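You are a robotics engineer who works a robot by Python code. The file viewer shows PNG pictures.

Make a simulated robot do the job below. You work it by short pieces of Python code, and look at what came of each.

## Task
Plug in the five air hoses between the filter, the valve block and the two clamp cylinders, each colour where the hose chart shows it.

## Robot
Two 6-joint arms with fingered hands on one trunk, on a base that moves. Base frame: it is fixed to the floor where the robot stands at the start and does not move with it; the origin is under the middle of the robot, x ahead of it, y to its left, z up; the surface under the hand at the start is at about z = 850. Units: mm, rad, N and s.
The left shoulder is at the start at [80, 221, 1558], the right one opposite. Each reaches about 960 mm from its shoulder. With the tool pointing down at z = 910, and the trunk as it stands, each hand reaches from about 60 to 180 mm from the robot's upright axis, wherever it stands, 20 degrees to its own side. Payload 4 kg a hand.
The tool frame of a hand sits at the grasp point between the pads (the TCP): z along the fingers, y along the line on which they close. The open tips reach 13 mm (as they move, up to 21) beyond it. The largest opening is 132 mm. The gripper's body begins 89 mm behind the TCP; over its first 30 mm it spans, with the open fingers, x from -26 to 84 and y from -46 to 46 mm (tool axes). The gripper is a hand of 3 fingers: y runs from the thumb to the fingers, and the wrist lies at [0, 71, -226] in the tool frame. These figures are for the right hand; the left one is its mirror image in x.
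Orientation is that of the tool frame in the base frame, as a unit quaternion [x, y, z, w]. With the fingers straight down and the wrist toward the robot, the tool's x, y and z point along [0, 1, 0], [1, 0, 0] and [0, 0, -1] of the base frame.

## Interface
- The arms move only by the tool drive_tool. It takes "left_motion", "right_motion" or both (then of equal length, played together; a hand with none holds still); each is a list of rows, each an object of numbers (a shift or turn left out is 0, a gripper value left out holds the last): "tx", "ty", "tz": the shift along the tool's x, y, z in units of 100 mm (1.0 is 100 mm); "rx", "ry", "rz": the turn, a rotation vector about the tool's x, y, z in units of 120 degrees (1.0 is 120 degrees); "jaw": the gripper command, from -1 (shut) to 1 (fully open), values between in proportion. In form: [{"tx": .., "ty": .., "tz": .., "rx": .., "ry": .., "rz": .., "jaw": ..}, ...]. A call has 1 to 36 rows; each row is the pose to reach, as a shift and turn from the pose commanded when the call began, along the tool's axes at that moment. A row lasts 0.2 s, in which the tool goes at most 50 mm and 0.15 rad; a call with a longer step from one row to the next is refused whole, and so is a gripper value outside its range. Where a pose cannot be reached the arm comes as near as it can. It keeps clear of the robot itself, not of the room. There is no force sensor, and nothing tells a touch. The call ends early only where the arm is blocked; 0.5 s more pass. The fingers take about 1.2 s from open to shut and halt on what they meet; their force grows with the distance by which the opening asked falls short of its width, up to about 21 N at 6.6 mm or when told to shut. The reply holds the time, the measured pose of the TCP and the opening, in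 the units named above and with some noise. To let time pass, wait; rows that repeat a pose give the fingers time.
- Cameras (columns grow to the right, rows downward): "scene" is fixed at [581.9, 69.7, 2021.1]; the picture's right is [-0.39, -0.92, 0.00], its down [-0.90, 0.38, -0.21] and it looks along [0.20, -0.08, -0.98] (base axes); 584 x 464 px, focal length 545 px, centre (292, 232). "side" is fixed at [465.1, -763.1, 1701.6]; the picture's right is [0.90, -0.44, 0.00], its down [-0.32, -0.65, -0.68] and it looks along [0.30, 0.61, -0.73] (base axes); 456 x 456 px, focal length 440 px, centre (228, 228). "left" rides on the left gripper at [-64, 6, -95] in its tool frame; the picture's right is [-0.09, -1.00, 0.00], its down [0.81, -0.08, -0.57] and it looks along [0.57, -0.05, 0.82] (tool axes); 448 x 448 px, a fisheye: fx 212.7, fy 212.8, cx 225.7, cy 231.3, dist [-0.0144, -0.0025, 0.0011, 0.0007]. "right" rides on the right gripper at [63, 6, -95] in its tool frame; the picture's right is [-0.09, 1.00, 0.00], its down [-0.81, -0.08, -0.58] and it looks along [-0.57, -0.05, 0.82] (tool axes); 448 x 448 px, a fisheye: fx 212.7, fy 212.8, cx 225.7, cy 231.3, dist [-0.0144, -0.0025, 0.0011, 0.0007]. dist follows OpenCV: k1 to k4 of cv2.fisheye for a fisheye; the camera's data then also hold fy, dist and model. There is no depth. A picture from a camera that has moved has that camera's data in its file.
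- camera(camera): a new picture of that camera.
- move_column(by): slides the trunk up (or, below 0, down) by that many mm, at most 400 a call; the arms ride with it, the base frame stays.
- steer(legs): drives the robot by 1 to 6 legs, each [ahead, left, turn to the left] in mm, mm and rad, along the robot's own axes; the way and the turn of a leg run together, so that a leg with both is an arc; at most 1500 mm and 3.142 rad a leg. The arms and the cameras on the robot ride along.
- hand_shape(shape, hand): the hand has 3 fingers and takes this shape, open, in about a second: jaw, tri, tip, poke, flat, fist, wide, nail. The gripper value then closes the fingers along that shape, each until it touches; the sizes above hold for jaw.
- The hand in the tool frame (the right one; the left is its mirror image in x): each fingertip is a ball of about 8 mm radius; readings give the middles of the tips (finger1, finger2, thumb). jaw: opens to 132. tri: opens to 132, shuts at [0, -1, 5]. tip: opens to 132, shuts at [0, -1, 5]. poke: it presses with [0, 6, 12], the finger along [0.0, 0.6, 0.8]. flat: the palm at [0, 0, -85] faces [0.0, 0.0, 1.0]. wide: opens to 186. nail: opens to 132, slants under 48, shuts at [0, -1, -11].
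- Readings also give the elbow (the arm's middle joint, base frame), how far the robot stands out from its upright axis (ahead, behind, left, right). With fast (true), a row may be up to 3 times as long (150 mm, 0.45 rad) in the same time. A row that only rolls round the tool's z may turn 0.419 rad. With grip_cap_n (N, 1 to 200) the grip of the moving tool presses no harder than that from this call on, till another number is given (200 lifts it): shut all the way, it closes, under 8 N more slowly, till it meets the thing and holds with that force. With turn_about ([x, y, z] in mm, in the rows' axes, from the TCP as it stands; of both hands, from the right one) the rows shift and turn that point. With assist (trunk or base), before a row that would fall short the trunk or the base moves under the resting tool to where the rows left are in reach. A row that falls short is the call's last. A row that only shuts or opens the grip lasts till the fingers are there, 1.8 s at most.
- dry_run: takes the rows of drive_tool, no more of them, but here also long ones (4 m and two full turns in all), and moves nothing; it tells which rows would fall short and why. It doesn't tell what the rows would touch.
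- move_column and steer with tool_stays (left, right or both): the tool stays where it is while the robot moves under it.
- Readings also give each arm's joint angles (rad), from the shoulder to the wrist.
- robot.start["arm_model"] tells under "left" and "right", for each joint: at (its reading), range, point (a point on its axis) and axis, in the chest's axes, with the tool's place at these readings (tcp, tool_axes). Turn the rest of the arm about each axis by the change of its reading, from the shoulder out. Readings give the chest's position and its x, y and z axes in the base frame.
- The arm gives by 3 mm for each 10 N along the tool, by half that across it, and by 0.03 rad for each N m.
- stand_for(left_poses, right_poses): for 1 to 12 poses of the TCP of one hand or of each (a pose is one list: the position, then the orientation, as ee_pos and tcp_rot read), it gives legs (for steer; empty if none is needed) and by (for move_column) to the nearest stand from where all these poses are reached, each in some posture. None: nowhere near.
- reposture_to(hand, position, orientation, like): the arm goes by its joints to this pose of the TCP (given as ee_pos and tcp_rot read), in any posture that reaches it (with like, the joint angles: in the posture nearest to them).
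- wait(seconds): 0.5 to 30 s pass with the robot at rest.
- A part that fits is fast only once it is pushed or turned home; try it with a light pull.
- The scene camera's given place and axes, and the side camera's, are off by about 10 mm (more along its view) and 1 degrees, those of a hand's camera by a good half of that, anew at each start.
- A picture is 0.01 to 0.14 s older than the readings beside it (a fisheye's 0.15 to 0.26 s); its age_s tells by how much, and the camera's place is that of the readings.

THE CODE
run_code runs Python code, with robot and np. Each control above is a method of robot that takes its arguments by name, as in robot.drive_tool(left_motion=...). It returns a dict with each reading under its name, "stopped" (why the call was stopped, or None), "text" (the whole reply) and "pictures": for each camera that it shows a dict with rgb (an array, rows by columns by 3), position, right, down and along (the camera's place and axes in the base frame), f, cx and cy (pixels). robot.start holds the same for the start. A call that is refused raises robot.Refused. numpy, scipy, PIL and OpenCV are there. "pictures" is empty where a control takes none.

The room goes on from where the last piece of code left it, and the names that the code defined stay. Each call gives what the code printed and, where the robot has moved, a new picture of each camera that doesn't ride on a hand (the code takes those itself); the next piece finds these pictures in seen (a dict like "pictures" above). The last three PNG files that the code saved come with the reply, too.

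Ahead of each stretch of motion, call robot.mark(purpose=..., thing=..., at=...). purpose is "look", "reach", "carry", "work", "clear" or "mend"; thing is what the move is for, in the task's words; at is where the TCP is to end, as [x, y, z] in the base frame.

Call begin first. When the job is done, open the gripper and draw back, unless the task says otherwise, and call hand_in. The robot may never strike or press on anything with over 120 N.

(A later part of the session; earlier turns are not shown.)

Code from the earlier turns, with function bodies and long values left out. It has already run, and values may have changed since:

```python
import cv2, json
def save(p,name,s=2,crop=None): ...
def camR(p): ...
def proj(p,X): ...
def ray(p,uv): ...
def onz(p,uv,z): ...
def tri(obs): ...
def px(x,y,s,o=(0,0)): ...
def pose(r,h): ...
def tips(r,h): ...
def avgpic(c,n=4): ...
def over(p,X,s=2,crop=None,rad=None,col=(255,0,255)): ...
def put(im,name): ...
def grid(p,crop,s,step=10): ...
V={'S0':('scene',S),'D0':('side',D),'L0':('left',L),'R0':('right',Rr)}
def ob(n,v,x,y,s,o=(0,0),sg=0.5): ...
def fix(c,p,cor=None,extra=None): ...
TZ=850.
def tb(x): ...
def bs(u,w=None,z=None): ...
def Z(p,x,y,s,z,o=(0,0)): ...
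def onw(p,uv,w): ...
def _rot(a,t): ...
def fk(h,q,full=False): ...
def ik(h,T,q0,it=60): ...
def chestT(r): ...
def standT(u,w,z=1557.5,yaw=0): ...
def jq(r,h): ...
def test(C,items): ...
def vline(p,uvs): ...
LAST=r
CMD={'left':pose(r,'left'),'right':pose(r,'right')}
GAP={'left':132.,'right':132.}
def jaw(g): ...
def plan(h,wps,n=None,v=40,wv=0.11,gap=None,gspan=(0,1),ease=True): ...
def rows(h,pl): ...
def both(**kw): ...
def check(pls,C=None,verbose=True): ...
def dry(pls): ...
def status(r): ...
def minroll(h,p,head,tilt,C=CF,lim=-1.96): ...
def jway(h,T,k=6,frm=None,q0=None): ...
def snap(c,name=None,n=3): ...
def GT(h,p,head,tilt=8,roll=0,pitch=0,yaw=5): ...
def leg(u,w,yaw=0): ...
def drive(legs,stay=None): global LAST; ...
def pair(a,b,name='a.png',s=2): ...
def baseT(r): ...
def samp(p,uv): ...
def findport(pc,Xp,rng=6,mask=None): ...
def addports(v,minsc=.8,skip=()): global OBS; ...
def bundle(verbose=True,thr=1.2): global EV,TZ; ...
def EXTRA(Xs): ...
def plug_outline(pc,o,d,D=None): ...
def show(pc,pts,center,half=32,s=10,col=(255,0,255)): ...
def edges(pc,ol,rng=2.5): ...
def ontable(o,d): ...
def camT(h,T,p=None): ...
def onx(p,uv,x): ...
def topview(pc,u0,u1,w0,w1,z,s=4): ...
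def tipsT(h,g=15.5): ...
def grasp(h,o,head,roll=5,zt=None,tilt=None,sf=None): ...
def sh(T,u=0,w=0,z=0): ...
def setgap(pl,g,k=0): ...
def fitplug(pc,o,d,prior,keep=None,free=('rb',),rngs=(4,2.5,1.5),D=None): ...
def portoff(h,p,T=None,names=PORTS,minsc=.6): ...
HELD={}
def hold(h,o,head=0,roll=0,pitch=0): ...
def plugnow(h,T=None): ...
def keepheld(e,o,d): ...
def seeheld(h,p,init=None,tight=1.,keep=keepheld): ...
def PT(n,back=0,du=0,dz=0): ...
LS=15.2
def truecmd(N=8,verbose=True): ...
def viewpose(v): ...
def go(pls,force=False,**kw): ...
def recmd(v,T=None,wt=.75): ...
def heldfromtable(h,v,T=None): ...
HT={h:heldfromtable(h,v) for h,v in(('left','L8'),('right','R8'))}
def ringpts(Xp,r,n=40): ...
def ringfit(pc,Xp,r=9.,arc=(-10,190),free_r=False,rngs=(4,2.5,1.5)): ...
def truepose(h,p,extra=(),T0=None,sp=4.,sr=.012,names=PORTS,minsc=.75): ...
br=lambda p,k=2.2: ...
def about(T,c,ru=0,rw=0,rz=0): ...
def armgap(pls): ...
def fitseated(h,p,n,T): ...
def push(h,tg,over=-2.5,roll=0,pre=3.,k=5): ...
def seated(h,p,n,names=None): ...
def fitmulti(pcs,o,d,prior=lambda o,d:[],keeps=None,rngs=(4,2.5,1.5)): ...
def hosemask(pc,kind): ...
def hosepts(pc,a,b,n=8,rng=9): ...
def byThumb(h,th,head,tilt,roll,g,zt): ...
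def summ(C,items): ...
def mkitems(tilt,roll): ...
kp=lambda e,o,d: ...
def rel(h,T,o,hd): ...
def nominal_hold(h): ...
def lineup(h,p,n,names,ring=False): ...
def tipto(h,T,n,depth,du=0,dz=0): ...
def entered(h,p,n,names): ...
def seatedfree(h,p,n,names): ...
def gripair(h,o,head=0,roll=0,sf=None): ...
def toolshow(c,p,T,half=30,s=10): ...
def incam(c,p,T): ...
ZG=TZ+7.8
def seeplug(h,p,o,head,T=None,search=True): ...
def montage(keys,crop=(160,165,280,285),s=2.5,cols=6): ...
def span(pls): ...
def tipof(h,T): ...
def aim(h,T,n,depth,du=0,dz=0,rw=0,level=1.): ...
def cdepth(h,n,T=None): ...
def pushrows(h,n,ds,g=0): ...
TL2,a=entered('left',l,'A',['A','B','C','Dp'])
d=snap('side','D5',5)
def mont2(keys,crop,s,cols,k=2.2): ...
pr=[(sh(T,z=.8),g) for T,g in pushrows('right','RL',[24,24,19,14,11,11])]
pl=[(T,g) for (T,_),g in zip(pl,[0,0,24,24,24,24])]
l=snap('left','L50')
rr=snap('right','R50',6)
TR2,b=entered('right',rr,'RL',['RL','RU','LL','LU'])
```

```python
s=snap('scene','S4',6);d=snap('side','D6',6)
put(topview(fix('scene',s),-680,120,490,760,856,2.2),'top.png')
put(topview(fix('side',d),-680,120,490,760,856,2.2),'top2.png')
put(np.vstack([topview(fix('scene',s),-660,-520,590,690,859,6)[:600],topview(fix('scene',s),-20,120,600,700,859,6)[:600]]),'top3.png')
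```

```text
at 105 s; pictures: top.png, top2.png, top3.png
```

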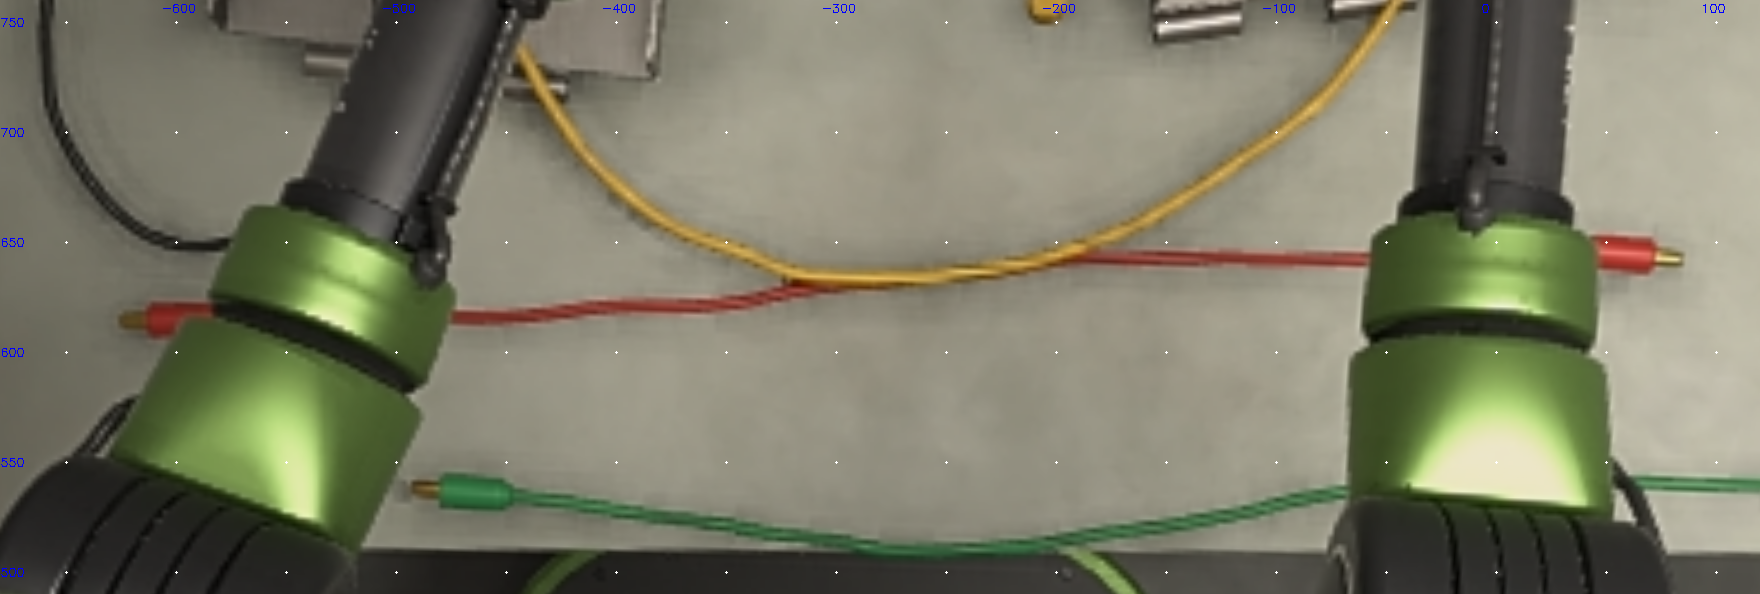

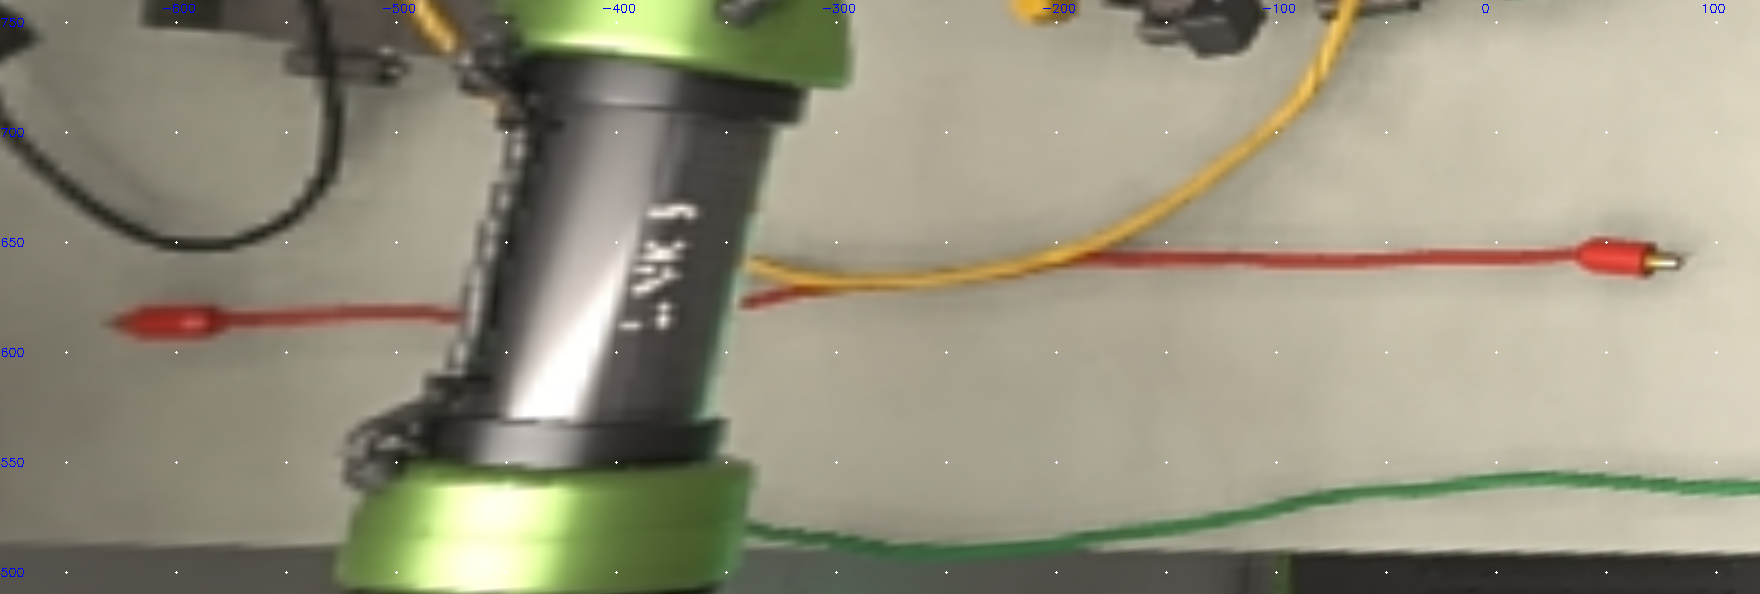

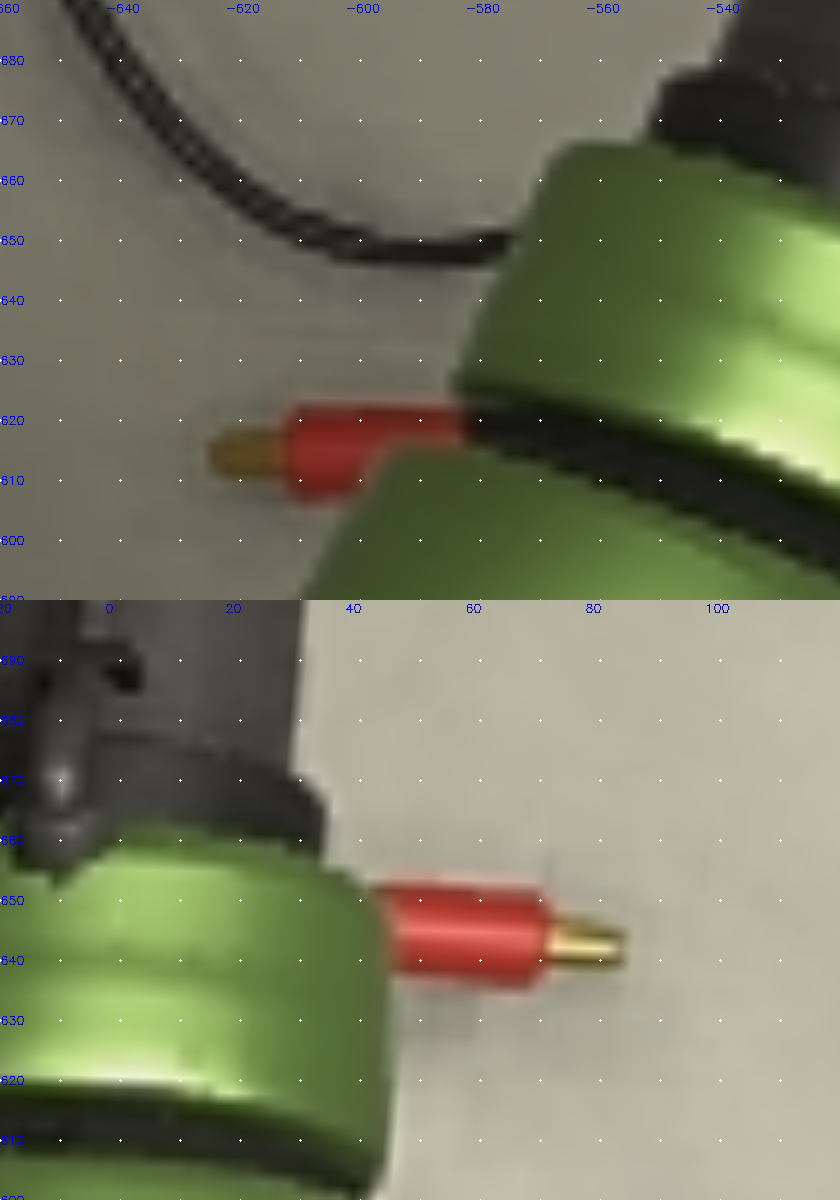

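```python
oL=np.array([-611,614.5,TZ+7.8]);oR=np.array([70,643.5,TZ+7.8])
def hover(h,o,head,dz,roll): return sh(grasp(h,o,head,roll,zt=TZ+7.8),z=dz)
GL=hover('left',oL,91,18,9);GR=hover('right',oR,-95,18,3)
L0=CMD['left'];R0=sh(CMD['right'],w=2)
def viaplug(h,o,head,roll): return gripair(h,np.array(o,float),head,roll)
Lw=[sh(L0,w=-1,z=12),sh(L0,w=-10,z=32),viaplug('left',(-490,770,940),22,6),viaplug('left',(-560,680,920),60,14),GL]
Rw=[sh(R0,w=-6,z=4),sh(R0,w=-18,z=22),viaplug('right',(-20,780,930),-20,9),viaplug('right',(35,700,915),-60,7),GR]
p1={'left':[(L0,24),(L0,24)],'right':[(R0,0),(R0,24)]}
sv=dict(CMD);sg=dict(GAP);CMD['right']=R0;GAP['right']=24
pls=both(left=dict(wps=Lw,v=38,wv=.125,gap=27,gspan=(.3,.6)),right=dict(wps=Rw,v=38,wv=.125,gap=30,gspan=(.3,.6)))
CMD.update(sv);GAP.update(sg)
pls={h:p1[h]+pls[h] for h in pls}
check(pls);dry(pls);print(armgap(pls))
for k in range(len(pls['left'])): print(k,tb(pls['left'][k][0][:3,3]),tb(pls['right'][k][0][:3,3]))
```

```text
left 19 rows maxerr 0.0 elbow min 1.20 wrist min -1.92 maxstep 0.14 end [0.12, -0.24, 1.64, -0.16, -1.92, -0.18]
right 19 rows maxerr 0.0 elbow min 1.25 wrist min -1.97 maxstep 0.14 end [0.38, -0.02, 1.41, -0.3, -1.97, -0.41]
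every row is in reach
left fingertips at the last pose, as now bent (base frame): [[802.0, 302.0, 881.0], [812.0, 324.0, 882.0], [770.0, 331.0, 876.0]]
right fingertips at the last pose, as now bent (base frame): [[597.0, -276.0, 876.0], [589.0, -299.0, 877.0], [570.0, -278.0, 878.0]]
[197, 197, 197, 199, 205, 213, 225, 243, 264, 288, 313, 337, 343, 345, 346, 348, 350, 352, 354]
0 [-456.9  818.5  907.8] [-34.1 819.6 898.6]
1 [-456.9  818.5  907.8] [-34.1 819.6 898.6]
2 [-456.9  816.8  923.6] [-34.2 808.5 909.8]
3 [-460.   795.   942.1] [-32.6 787.  928.1]
4 [-466.   780.1  943.6] [-31.3 776.7 932.1]
5 [-472.1  768.2  944.3] [-29.6 768.2 934. ]
6 [-478.7  756.3  944.6] [-26.2 758.2 934.6]
7 [-486.8  742.3  944.4] [-20.3 745.8 933.9]
8 [-496.1  727.9  942.7] [-13.2 733.3 932.1]
9 [-506.2  713.6  939.8] [ -5.2 720.7 929.5]
10 [-516.8  699.6  935.9] [  2.9 708.7 926.3]
11 [-527.7  685.8  931.3] [ 10.8 697.3 922.7]
12 [-538.5  672.4  926.2] [ 17.8 687.  918.9]
13 [-548.9  659.7  920.6] [ 24.2 677.5 914. ]
14 [-559.1  647.6  913.2] [ 30.5 668.6 907.6]
15 [-569.2  636.   904.3] [ 36.6 660.2 899.9]
16 [-579.2  625.   894.4] [ 42.5 652.5 891.3]
17 [-586.5  617.1  886.5] [ 46.8 647.1 884.5]
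18 [-589.4  614.1  883.3] [ 48.5 645.1 881.7]
at 105 s; pictures: scene, side
```

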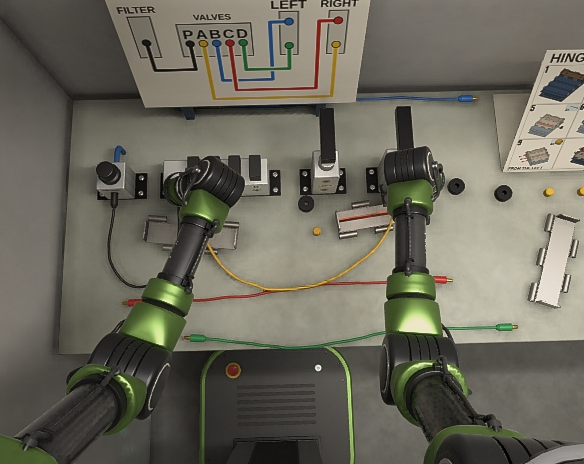

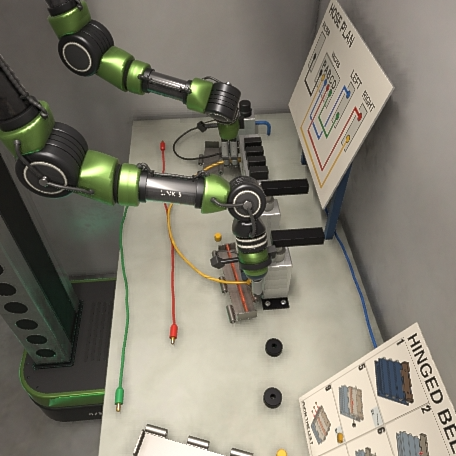

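```python
robot.mark(purpose='clear',thing='yellow hose plugs',at=sh(R0,w=-30,z=30)[:3,3].round().tolist())
r=go({h:pls[h][:2] for h in pls},quiet=True)
rr=snap('right','R51',4)
robot.mark(purpose='reach',thing='red hose plugs',at=GR[:3,3].round().tolist())
r=go({h:pls[h][2:] for h in pls})
l=snap('left','L52'); r2=snap('right','R52')
pair(l,r2,'hands.png')
oL,hL,a=seeplug('left',l,oL,91);oR,hR,b=seeplug('right',r2,oR,-95)
rel('left',CMD['left'],oL,hL);rel('right',CMD['right'],oR,hR)
put(np.hstack([a,b,mont2(['R51'],(185,190,265,270),8,1,1.8)]),'line.png')
```

```text
left 2 rows maxerr 0.0 elbow min 1.20 wrist min -1.51 maxstep 0.00 end [-0.35, 0.2, 1.2, -0.71, -1.51, -1.26]
right 2 rows maxerr 0.0 elbow min 1.25 wrist min -1.27 maxstep 0.00 end [0.1, 0.17, 1.25, -0.49, -1.27, -1.69]
left 17 rows maxerr 0.0 elbow min 1.27 wrist min -1.92 maxstep 0.14 end [0.11, -0.24, 1.63, -0.16, -1.92, -0.18]
right 17 rows maxerr 0.0 elbow min 1.32 wrist min -1.96 maxstep 0.14 end [0.38, -0.02, 1.4, -0.3, -1.96, -0.41]
left at [-588.8  614.2  884. ] off [0.6 0.  0.7] deg [-0.3 -0.   0.1] gap 25.7 tips [[-12.1, 21.2, 5.4], [12.3, 20.9, 5.0], [0.0, -21.7, 3.8]] q [0.117, -0.244, 0.0, 1.641, -0.166, -1.925, -0.185]
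right at [ 49.1 646.5 880.8] off [ 0.6  1.4 -0.9] deg [ 0.   0.2 -0. ] gap 29.5 tips [[11.6, 21.3, 4.7], [-12.4, 21.9, 5.3], [-0.1, -24.3, 3.9]] q [0.38, -0.024, 0.0, 1.408, -0.304, -1.965, -0.412]
t 110.0 stopped None chest [-320.3  295.  1587.2]
left plug [-610.4  614.1  858.9] head 90.6 (46, 0.1, 7.62)
right plug [ 69.6 641.5 858.9] head -95.6 (46, 0.12, 7.77)
  tips s [34.8 10.5 18.6] left [-20.5 -22.3  20.9] up [21.5 23.5 17.4]
  tips s [35.1 11.3 18.3] left [ 21.5  24.9 -22.4] up [18.4 19.2 17.7]
at 110 s; pictures: scene, side, hands.png, line.png
```

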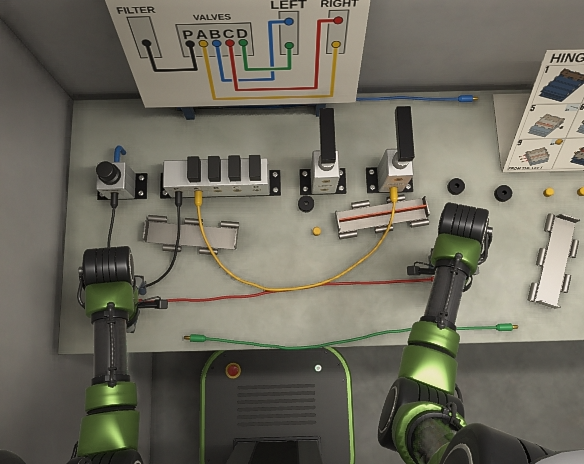

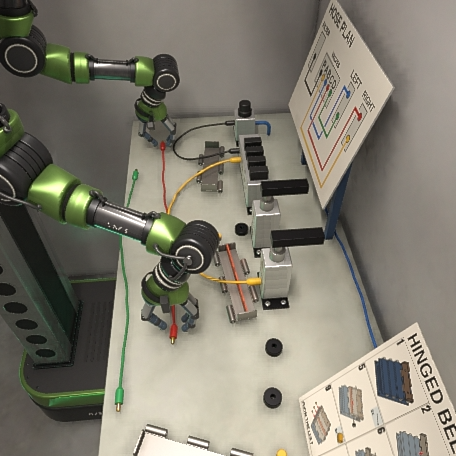

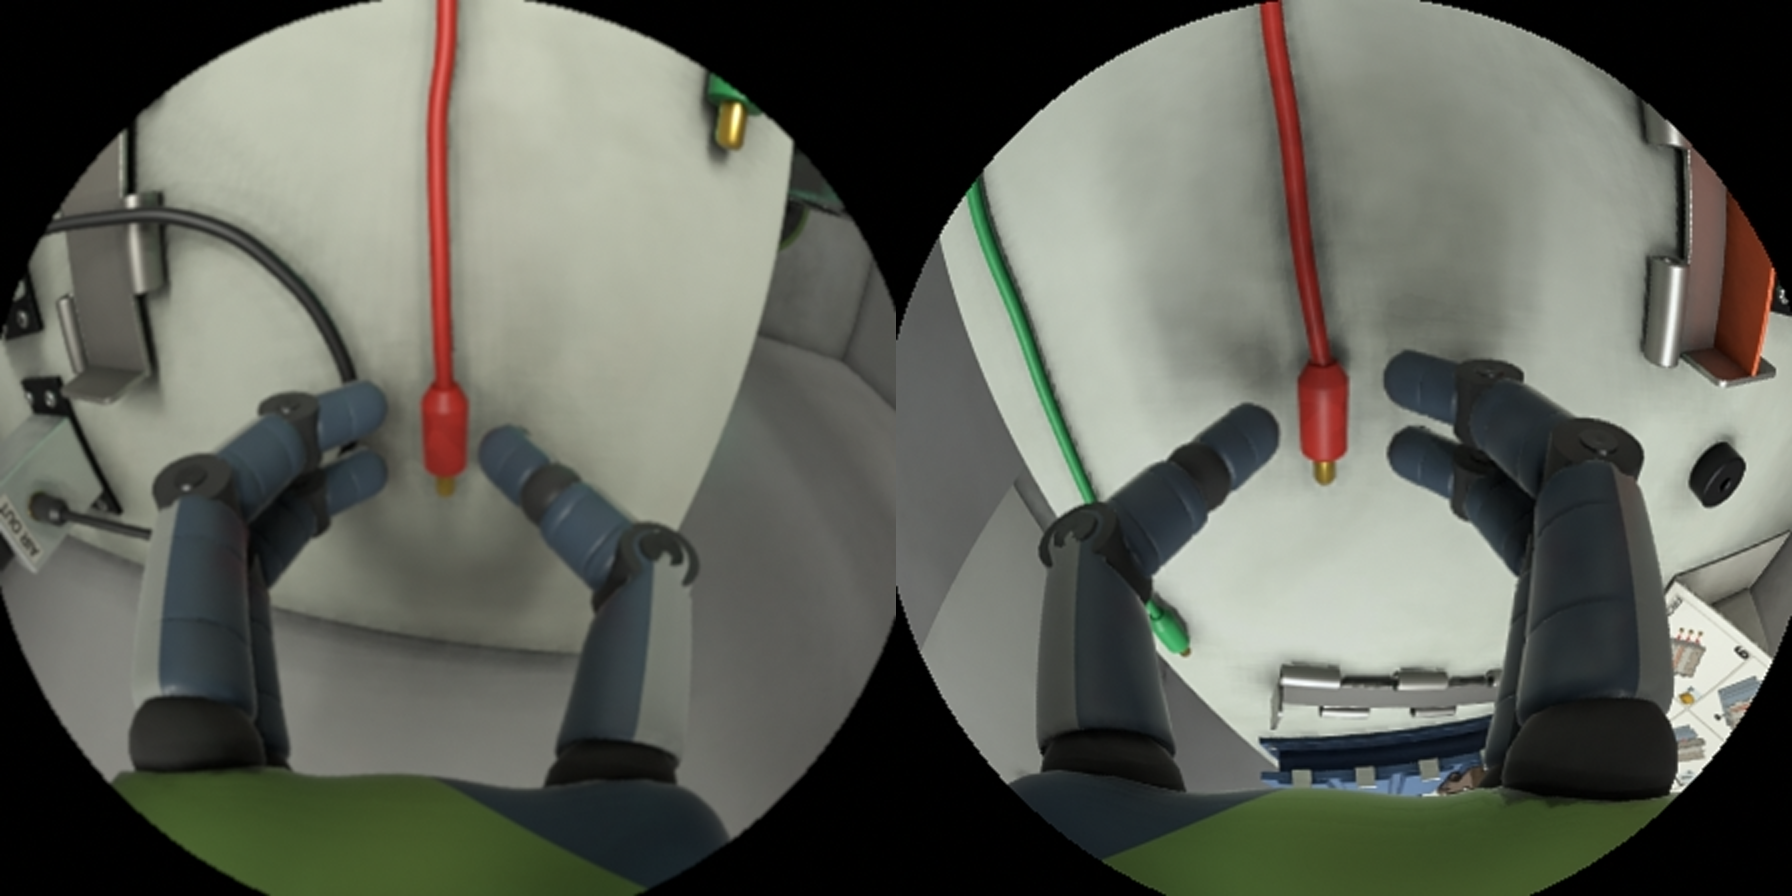

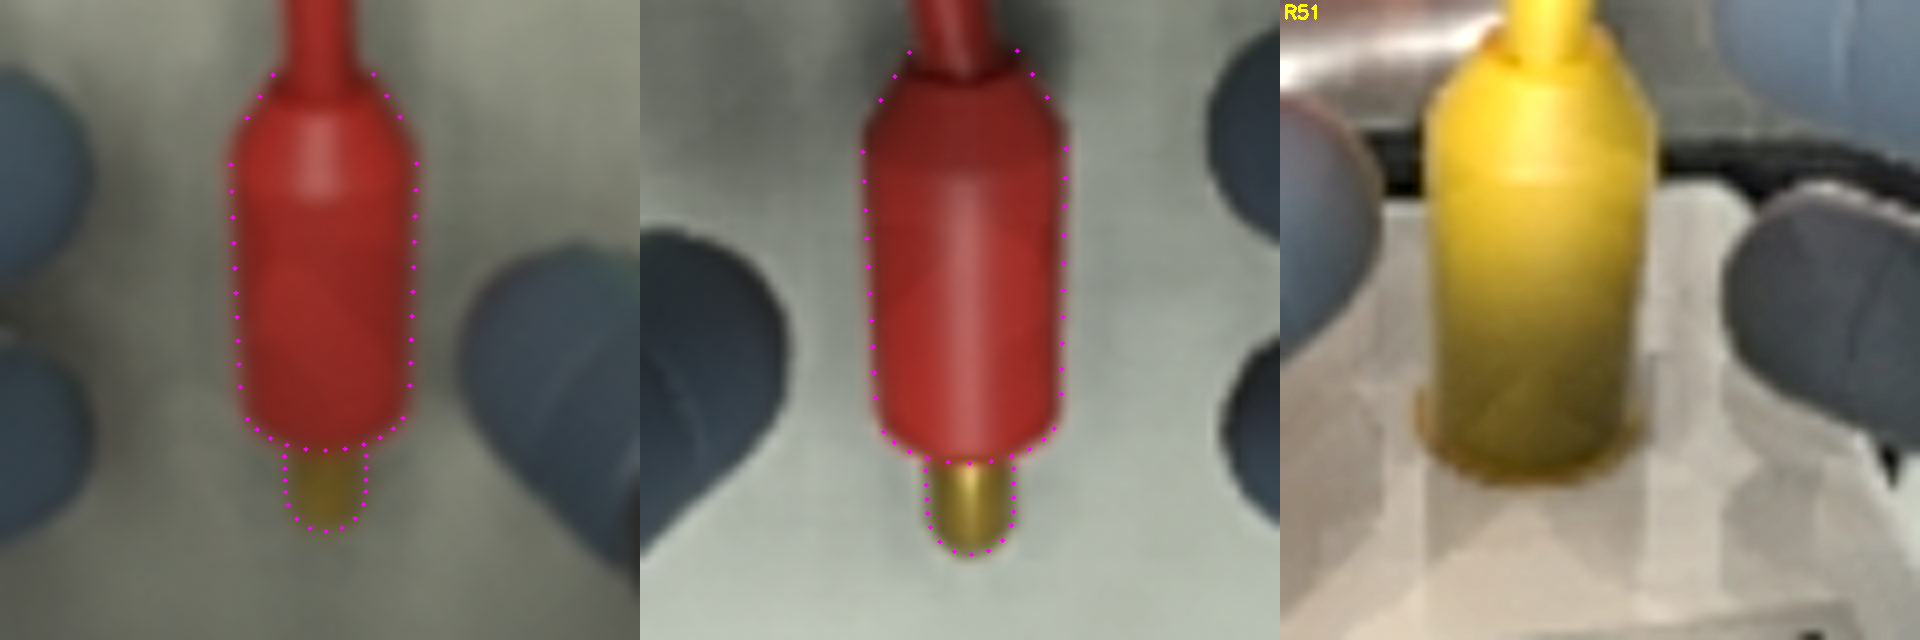

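```python
GL=grasp('left',oL,hL,3,zt=ZG,sf=10);GR=grasp('right',oR,hR,3,zt=ZG,sf=10)
pls=both(left=dict(wps=[GL],v=9,wv=.06),right=dict(wps=[GR],v=9,wv=.06,gap=26))
r=go(pls)
l=snap('left','L53'); r2=snap('right','R53')
oL,hL,a=seeplug('left',l,oL,hL,sh(CMD['left'],z=1));oR,hR,b=seeplug('right',r2,oR,hR,sh(CMD['right'],z=1))
rel('left',sh(CMD['left'],z=1),oL,hL);rel('right',sh(CMD['right'],z=1),oR,hR)
pair(l,r2,'hands.png')
```

```text
left 4 rows maxerr 0.0 elbow min 1.48 wrist min -1.96 maxstep 0.06 end [0.1, -0.15, 1.48, -0.17, -1.96, -0.19]
right 4 rows maxerr 0.0 elbow min 1.32 wrist min -1.95 maxstep 0.03 end [0.38, 0.0, 1.32, -0.29, -1.91, -0.38]
left at [-590.9  612.6  864.7] off [-1.1 -1.4  1. ] deg [-0.   0.3 -0.1] gap 26.7 tips [[-12.1, 21.2, 5.4], [12.3, 20.9, 5.0], [0.2, -20.4, 3.8]] q [0.103, -0.168, 0.0, 1.503, -0.178, -1.967, -0.185]
right at [ 49.7 642.9 865.2] off [ 0.6 -0.3  1.5] deg [-0.2  0.1  0. ] gap 25.4 tips [[11.9, 21.2, 5.0], [-11.9, 20.6, 5.9], [0.0, -20.6, 4.7]] q [0.384, -0.009, 0.0, 1.342, -0.295, -1.922, -0.393]
t 111.3 stopped None chest [-320.6  294.5 1587.3]
left plug [-609.7  614.4  858.9] head 90.7 (46, 0.1, 7.56)
right plug [ 69.1 641.8 858.9] head -95.7 (46, 0.12, 7.75)
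  tips s [33.9  9.7 17.4] left [-19.4 -21.6  20.7] up [0.7 2.5 1.1]
  tips s [33.8 10.  17.6] left [ 19.6  21.5 -20.7] up [1.1 1.5 0.1]
at 111 s; pictures: scene, side, hands.png
```

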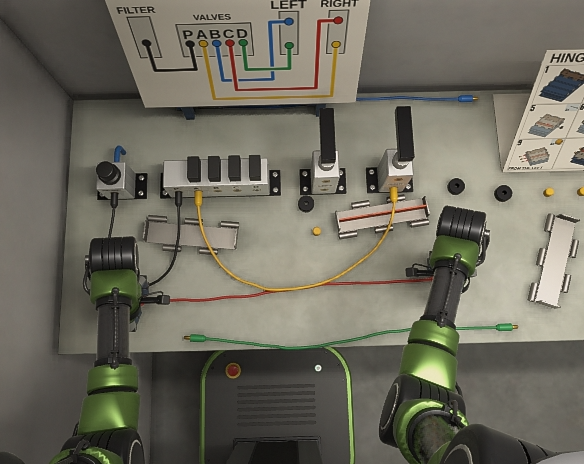

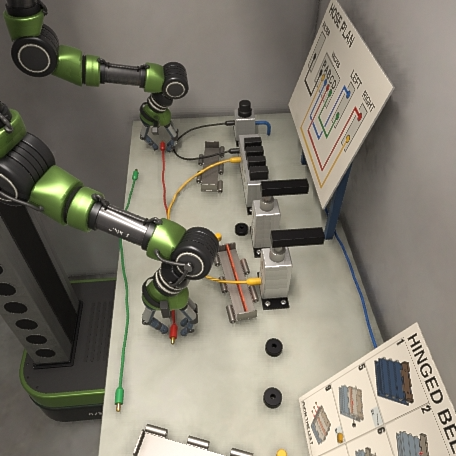

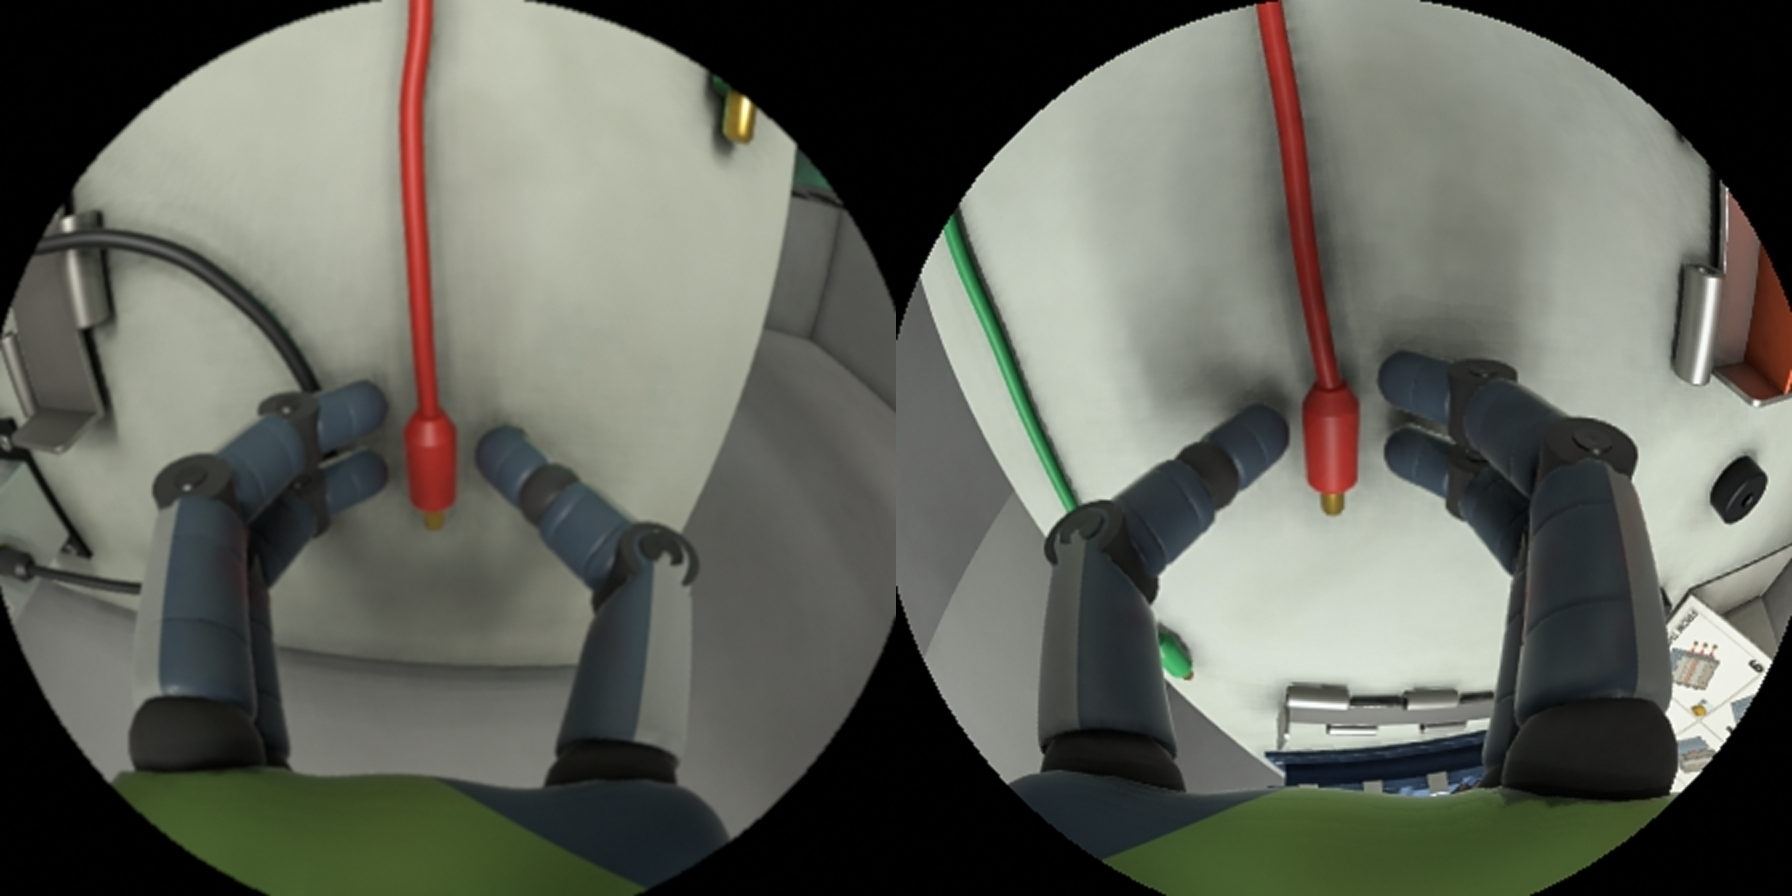

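```python
r=go({'left':[(CMD['left'],0)]*2,'right':[(CMD['right'],0)]*2})
l=snap('left','L54'); rr=snap('right','R54')
ims=[]
for h,v,p in(('left','L54',l),('right','R54',rr)):
    HT[h]=heldfromtable(h,v,sh(CMD[h],z=1.3))
    HELD[h],im=seeheld(h,p,HT[h]);ims.append(im)
put(np.hstack(ims),'held.png')
from scipy.optimize import minimize
def rod(pa,ha,pb,hb,L=617,N=24,th0=None):
    """flat elastica between the plug rears (table coords), heads in deg"""
    Le=L-sum(1.2*max(p[2]-855,0)**2/(2*170) for p in(pa,pb));ds=Le/N
    ta=np.radians(ha-90);tb_=np.radians(hb+90)
    th=np.linspace(ta,tb_,N+2)[1:-1]-.05*np.cos(np.linspace(0,np.pi,N)) if th0 is None else th0
    E=lambda t:np.sum(np.diff(np.r_[ta,t,tb_])**2)
    c=lambda t:(np.array([np.cos(t).sum(),np.sin(t).sum()])*ds-(pb[:2]-pa[:2]))/100
    s=minimize(E,th,constraints=[dict(type='eq',fun=c)],method='SLSQP',options=dict(maxiter=200));t=s.x
    return np.vstack([pa[:2],pa[:2]+np.cumsum(np.c_[np.cos(t),np.sin(t)]*ds,0)])
def rear(h,T): return tb(T[:3,:3]@(HELD[h][0]-HELD[h][1]*32.5)+T[:3,3])
def bulge(pls,L=617):
    o=[]
    for (a,_),(b,_) in zip(pls['left'],pls['right']):
        P_=rod(rear('left',a),plugnow('left',a)[1],rear('right',b),plugnow('right',b)[1],L);o.append((round(P_[:,1].min()),round(P_[12,1])))
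    return o
# check on the yellow carry
for pa,ha,pb,hb in [((-453.4,607.2,901.7),69.6,(115.7,631.4,910),-67.9),((-449.5,625.6,910.8),57.2,(82.6,653.1,917),-56.3),((-446.4,649.2,917),45,(47.4,673.9,921),-44.7),((-445.5,675.6,920),32.8,(19,694.7,921),-33.2),((-457.8,784.8,901),0,(-36.2,783.3,899),0),((-458,811,901),0,(-36,810,891),0)]:
    print(rod(np.array(pa),ha,np.array(pb),hb)[:,1].min().round(),end=' ')
```

```text
left 2 rows maxerr 0.0 elbow min 1.48 wrist min -1.96 maxstep 0.00 end [0.1, -0.15, 1.48, -0.17, -1.96, -0.18]
right 2 rows maxerr 0.0 elbow min 1.32 wrist min -1.91 maxstep 0.00 end [0.38, 0.0, 1.32, -0.29, -1.91, -0.38]
left at [-590.8  612.3  864.3] off [-1.  -1.7  0.6] deg [-0.   0.3 -0.1] gap 9.8 tips [[-11.9, 12.0, 5.0], [12.3, 12.0, 5.2], [-0.4, -12.8, 3.2]] q [0.103, -0.169, 0.0, 1.503, -0.18, -1.963, -0.183]
right at [ 49.5 643.5 864.6] off [0.4 0.3 0.9] deg [-0.2  0.1  0. ] gap 11.9 tips [[12.6, 12.3, 4.5], [-11.8, 12.1, 3.9], [0.3, -14.1, 3.3]] q [0.384, -0.01, 0.0, 1.34, -0.295, -1.916, -0.391]
t 112.9 stopped None chest [-320.3  294.6 1587.2]
left from table [20.3 -2.6  7.1] [0.989, -0.139, 0.044] (28, 0.19, 7.62) hand [-589.8  614.   865. ] cmd [-589.8  614.   863.7]
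left held [20.4 -2.6  7.3] [0.989, -0.142, 0.041] vs [20.3 -2.6  7.1] [0.989, -0.139, 0.044] (28, 0.16, 7.64)
right from table [-20.9  -1.9   7.2] [-0.992, -0.117, 0.048] (28, 0.09, 7.7) hand [ 49.1 643.2 865. ] cmd [ 49.1 643.2 863.7]
right held [-20.9  -1.9   7.2] [-0.992, -0.117, 0.046] vs [-20.9  -1.9   7.2] [-0.992, -0.117, 0.048] (28, 0.08, 7.7)
535.0 522.0 519.0 528.0 608.0 633.0
at 113 s; pictures: scene, side, held.png
```

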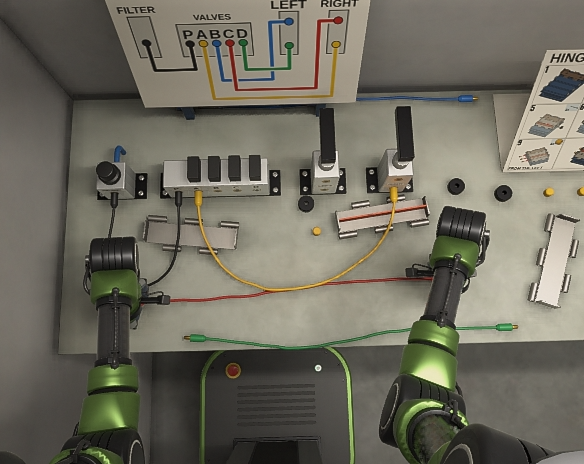

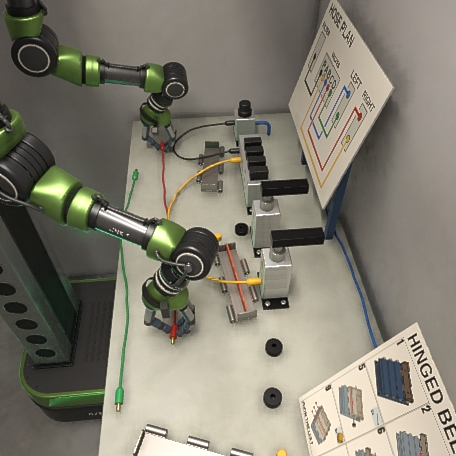

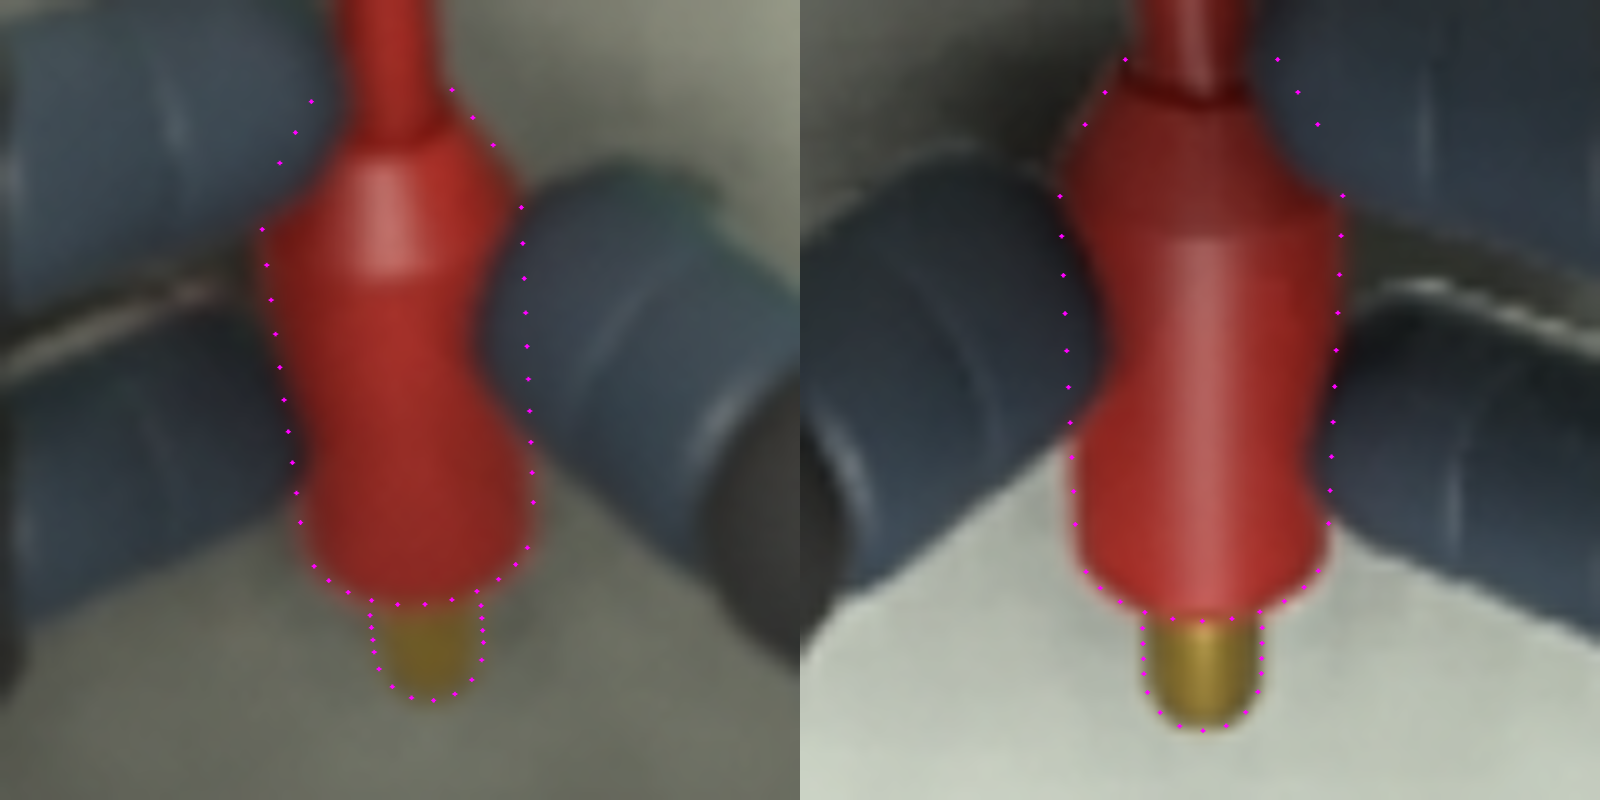

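```python
Lw=[hold('left',(-606,615,872),86,7),hold('left',(-585,636,900),73,11),hold('left',(-525,700,922),50,11),hold('left',(-425,772,920),18,5),hold('left',(-378,804,905),3,0),hold('left',PT('C',LS+11),0,0)]
Rw=[hold('right',(68,643,872),-90,7),hold('right',(60,662,903),-76,13),hold('right',(28,722,942),-46,16),hold('right',(-16,776,954),-16,9),hold('right',(-34,803,952),-3,4),hold('right',PT('RU',LS+11),0,3)]
pls=both(left=dict(wps=Lw,v=30,wv=.11),right=dict(wps=Rw,v=30,wv=.11))
check(pls);dry(pls);print(armgap(pls));print(span(pls));print(bulge(pls))
for k in range(len(pls['left'])): print(k,plugnow('left',pls['left'][k][0]),plugnow('right',pls['right'][k][0]))
```

```text
left 18 rows maxerr 0.0 elbow min 1.07 wrist min -1.94 maxstep 0.10 end [-0.52, 0.29, 1.07, -0.66, -1.62, -1.12]
right 18 rows maxerr 0.0 elbow min 1.37 wrist min -1.90 maxstep 0.10 end [0.01, 0.07, 1.52, -0.64, -1.47, -1.66]
every row is in reach
left fingertips at the last pose, as now bent (base frame): [[863.0, 50.0, 902.0], [884.0, 38.0, 903.0], [886.0, 66.0, 904.0]]
right fingertips at the last pose, as now bent (base frame): [[744.0, -245.0, 952.0], [768.0, -251.0, 953.0], [749.0, -273.0, 953.0]]
[352, 344, 339, 336, 336, 336, 335, 334, 328, 303, 273, 240, 206, 172, 136, 101, 84, 82]
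[615, 609, 600, 587, 572, 554, 534, 514, 494, 473, 452, 431, 410, 389, 370, 352, 342, 341]
[(614, 647), (589, 593), (579, 582), (572, 574), (567, 568), (565, 565), (564, 564), (563, 563), (562, 562), (560, 560), (559, 559), (559, 559), (560, 560), (563, 563), (566, 566), (569, 569), (579, 579), (587, 587)]
0 (array([-609.6,  613.2,  862. ]), 90.7, -0.3) (array([ 69.4, 641.9, 862.7]), -94.1, -0.2)
1 (array([-605.6,  615.4,  873. ]), 85.5, 0.0) (array([ 67.7, 643.6, 874.6]), -88.8, 0.0)
2 (array([-598.5,  622.5,  885.8]), 80.1, 0.1) (array([ 65.1, 649.9, 887.5]), -83.4, 0.1)
3 (array([-587.9,  633.1,  897.7]), 74.5, 0.0) (array([ 61.2, 659.3, 899.9]), -77.7, 0.0)
4 (array([-575.6,  645.9,  906. ]), 68.6, -0.0) (array([ 56.5, 669.3, 910.3]), -71.7, 0.0)
5 (array([-561.1,  662.5,  913.5]), 62.8, -0.0) (array([ 50.7, 681. , 919.9]), -65.6, 0.0)
6 (array([-545. ,  680.4,  919.2]), 56.9, -0.0) (array([ 44.1, 693.8, 928.5]), -59.5, 0.0)
7 (array([-528.2,  697.2,  921.9]), 51.1, -0.0) (array([ 37. , 706.9, 935.7]), -53.4, 0.0)
8 (array([-511. ,  711.5,  922. ]), 45.3, -0.0) (array([ 29.6, 719.5, 941.2]), -47.3, 0.0)
9 (array([-493.3,  725. ,  921.8]), 39.5, -0.1) (array([ 21.7, 731.1, 945. ]), -41.2, -0.0)
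10 (array([-475.2,  737.9,  921.5]), 33.7, -0.1) (array([ 12.9, 741.8, 948.4]), -35.1, -0.1)
11 (array([-457. ,  750.3,  921.1]), 28.0, -0.1) (array([  3.9, 752.1, 951.2]), -29.2, -0.2)
12 (array([-438.9,  762.5,  920.5]), 22.4, -0.0) (array([ -5.2, 762.4, 953.1]), -23.3, -0.2)
13 (array([-420.9,  774.8,  919.7]), 16.7, -0.0) (array([-13.9, 773.1, 954. ]), -17.5, -0.0)
14 (array([-402.8,  785.5,  915.5]), 11.3, -0.1) (array([-21.9, 783.8, 953.7]), -11.7, 0.0)
15 (array([-385.5,  797. ,  908.6]), 5.8, -0.1) (array([-29.6, 795. , 952.7]), -6.0, -0.0)
16 (array([-375.5,  810.1,  903.1]), 1.5, 0.0) (array([-35.3, 808.1, 951.6]), -1.7, 0.0)
17 (array([-374. ,  818.2,  901. ]), 0.0, -0.0) (array([-36.3, 816.8, 951. ]), -0.0, -0.0)
at 113 s; pictures: scene, side
```

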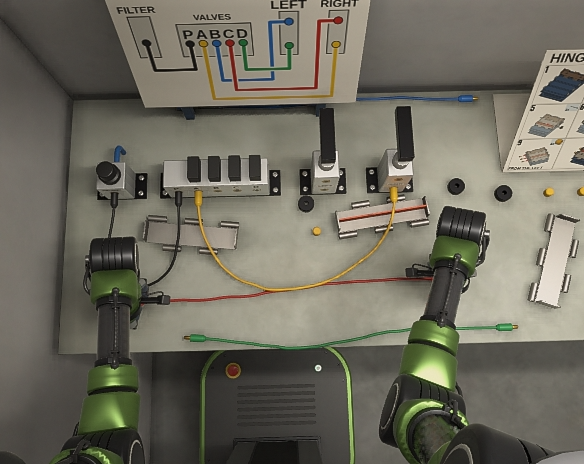

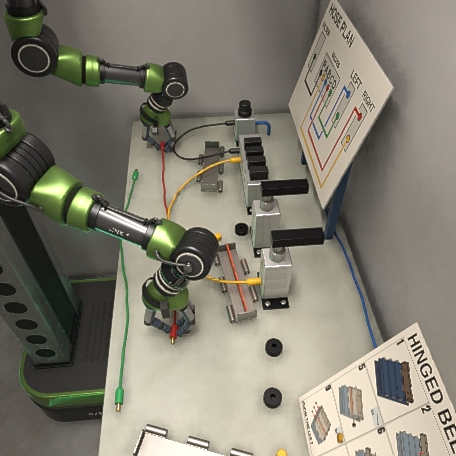

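```python
robot.mark(purpose='carry',thing='red hose',at=pls['right'][-1][0][:3,3].round().tolist())
r=go(pls)
l=snap('left','L55',4); rr=snap('right','R55',4)
pair(l,rr,'hands.png')
TL,a=lineup('left',l,'C',['B','C','Dp','LL','LU'])
TR,b=lineup('right',rr,'RU',['RU','LL','LU'])
put(np.hstack([a,b]),'line.png')
```

```text
left 18 rows maxerr 0.0 elbow min 1.07 wrist min -1.94 maxstep 0.10 end [-0.52, 0.29, 1.07, -0.66, -1.62, -1.12]
right 18 rows maxerr 0.0 elbow min 1.37 wrist min -1.90 maxstep 0.10 end [0.01, 0.07, 1.52, -0.64, -1.47, -1.66]
left at [-373.4  794.5  907. ] off [ 0.9 -2.8 -0.4] deg [-0.3 -0.2  0.2] gap 9.7 tips [[-11.9, 12.0, 5.0], [12.3, 12.0, 5.2], [0.5, -11.5, 3.2]] q [-0.529, 0.269, 0.0, 1.112, -0.654, -1.641, -1.121]
right at [-34.6 796.7 956.2] off [ 0.8  1.2 -1. ] deg [ 0.  -0.   0.1] gap 11.6 tips [[12.6, 12.3, 4.5], [-11.8, 12.1, 3.9], [0.3, -14.1, 3.3]] q [0.007, 0.059, 0.0, 1.541, -0.642, -1.475, -1.66]
t 117.7 stopped None chest [-319.   298.  1586.4]
left held [20.2 -2.6  7.7] [0.987, -0.147, 0.066] vs [20.3 -2.6  7.1] [0.989, -0.139, 0.044] (28, 0.13, 7.68)
left true-cmd [ 0.9 -1.2 -0.8] [-0.03, 0.01, -0.09] sd [0.4 0.2 0.4] ['C', 'LL'] cost 2.6
  tip - port [  0.9 -12.4  -1.6] head 0.2 pitch 1.4
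right held [-20.6  -1.9   7.5] [-0.992, -0.122, 0.044] vs [-20.9  -1.9   7.2] [-0.992, -0.117, 0.048] (28, 0.1, 7.7)
right true-cmd [ 0.1  1.6 -0. ] [0.0, -0.04, -0.11] sd [0.3 0.2 0.3] ['RU', 'LU'] cost 2.7
  tip - port [ 0.2 -9.7 -0.3] head -0.4 pitch -0.1
at 118 s; pictures: scene, side, hands.png, line.png
```

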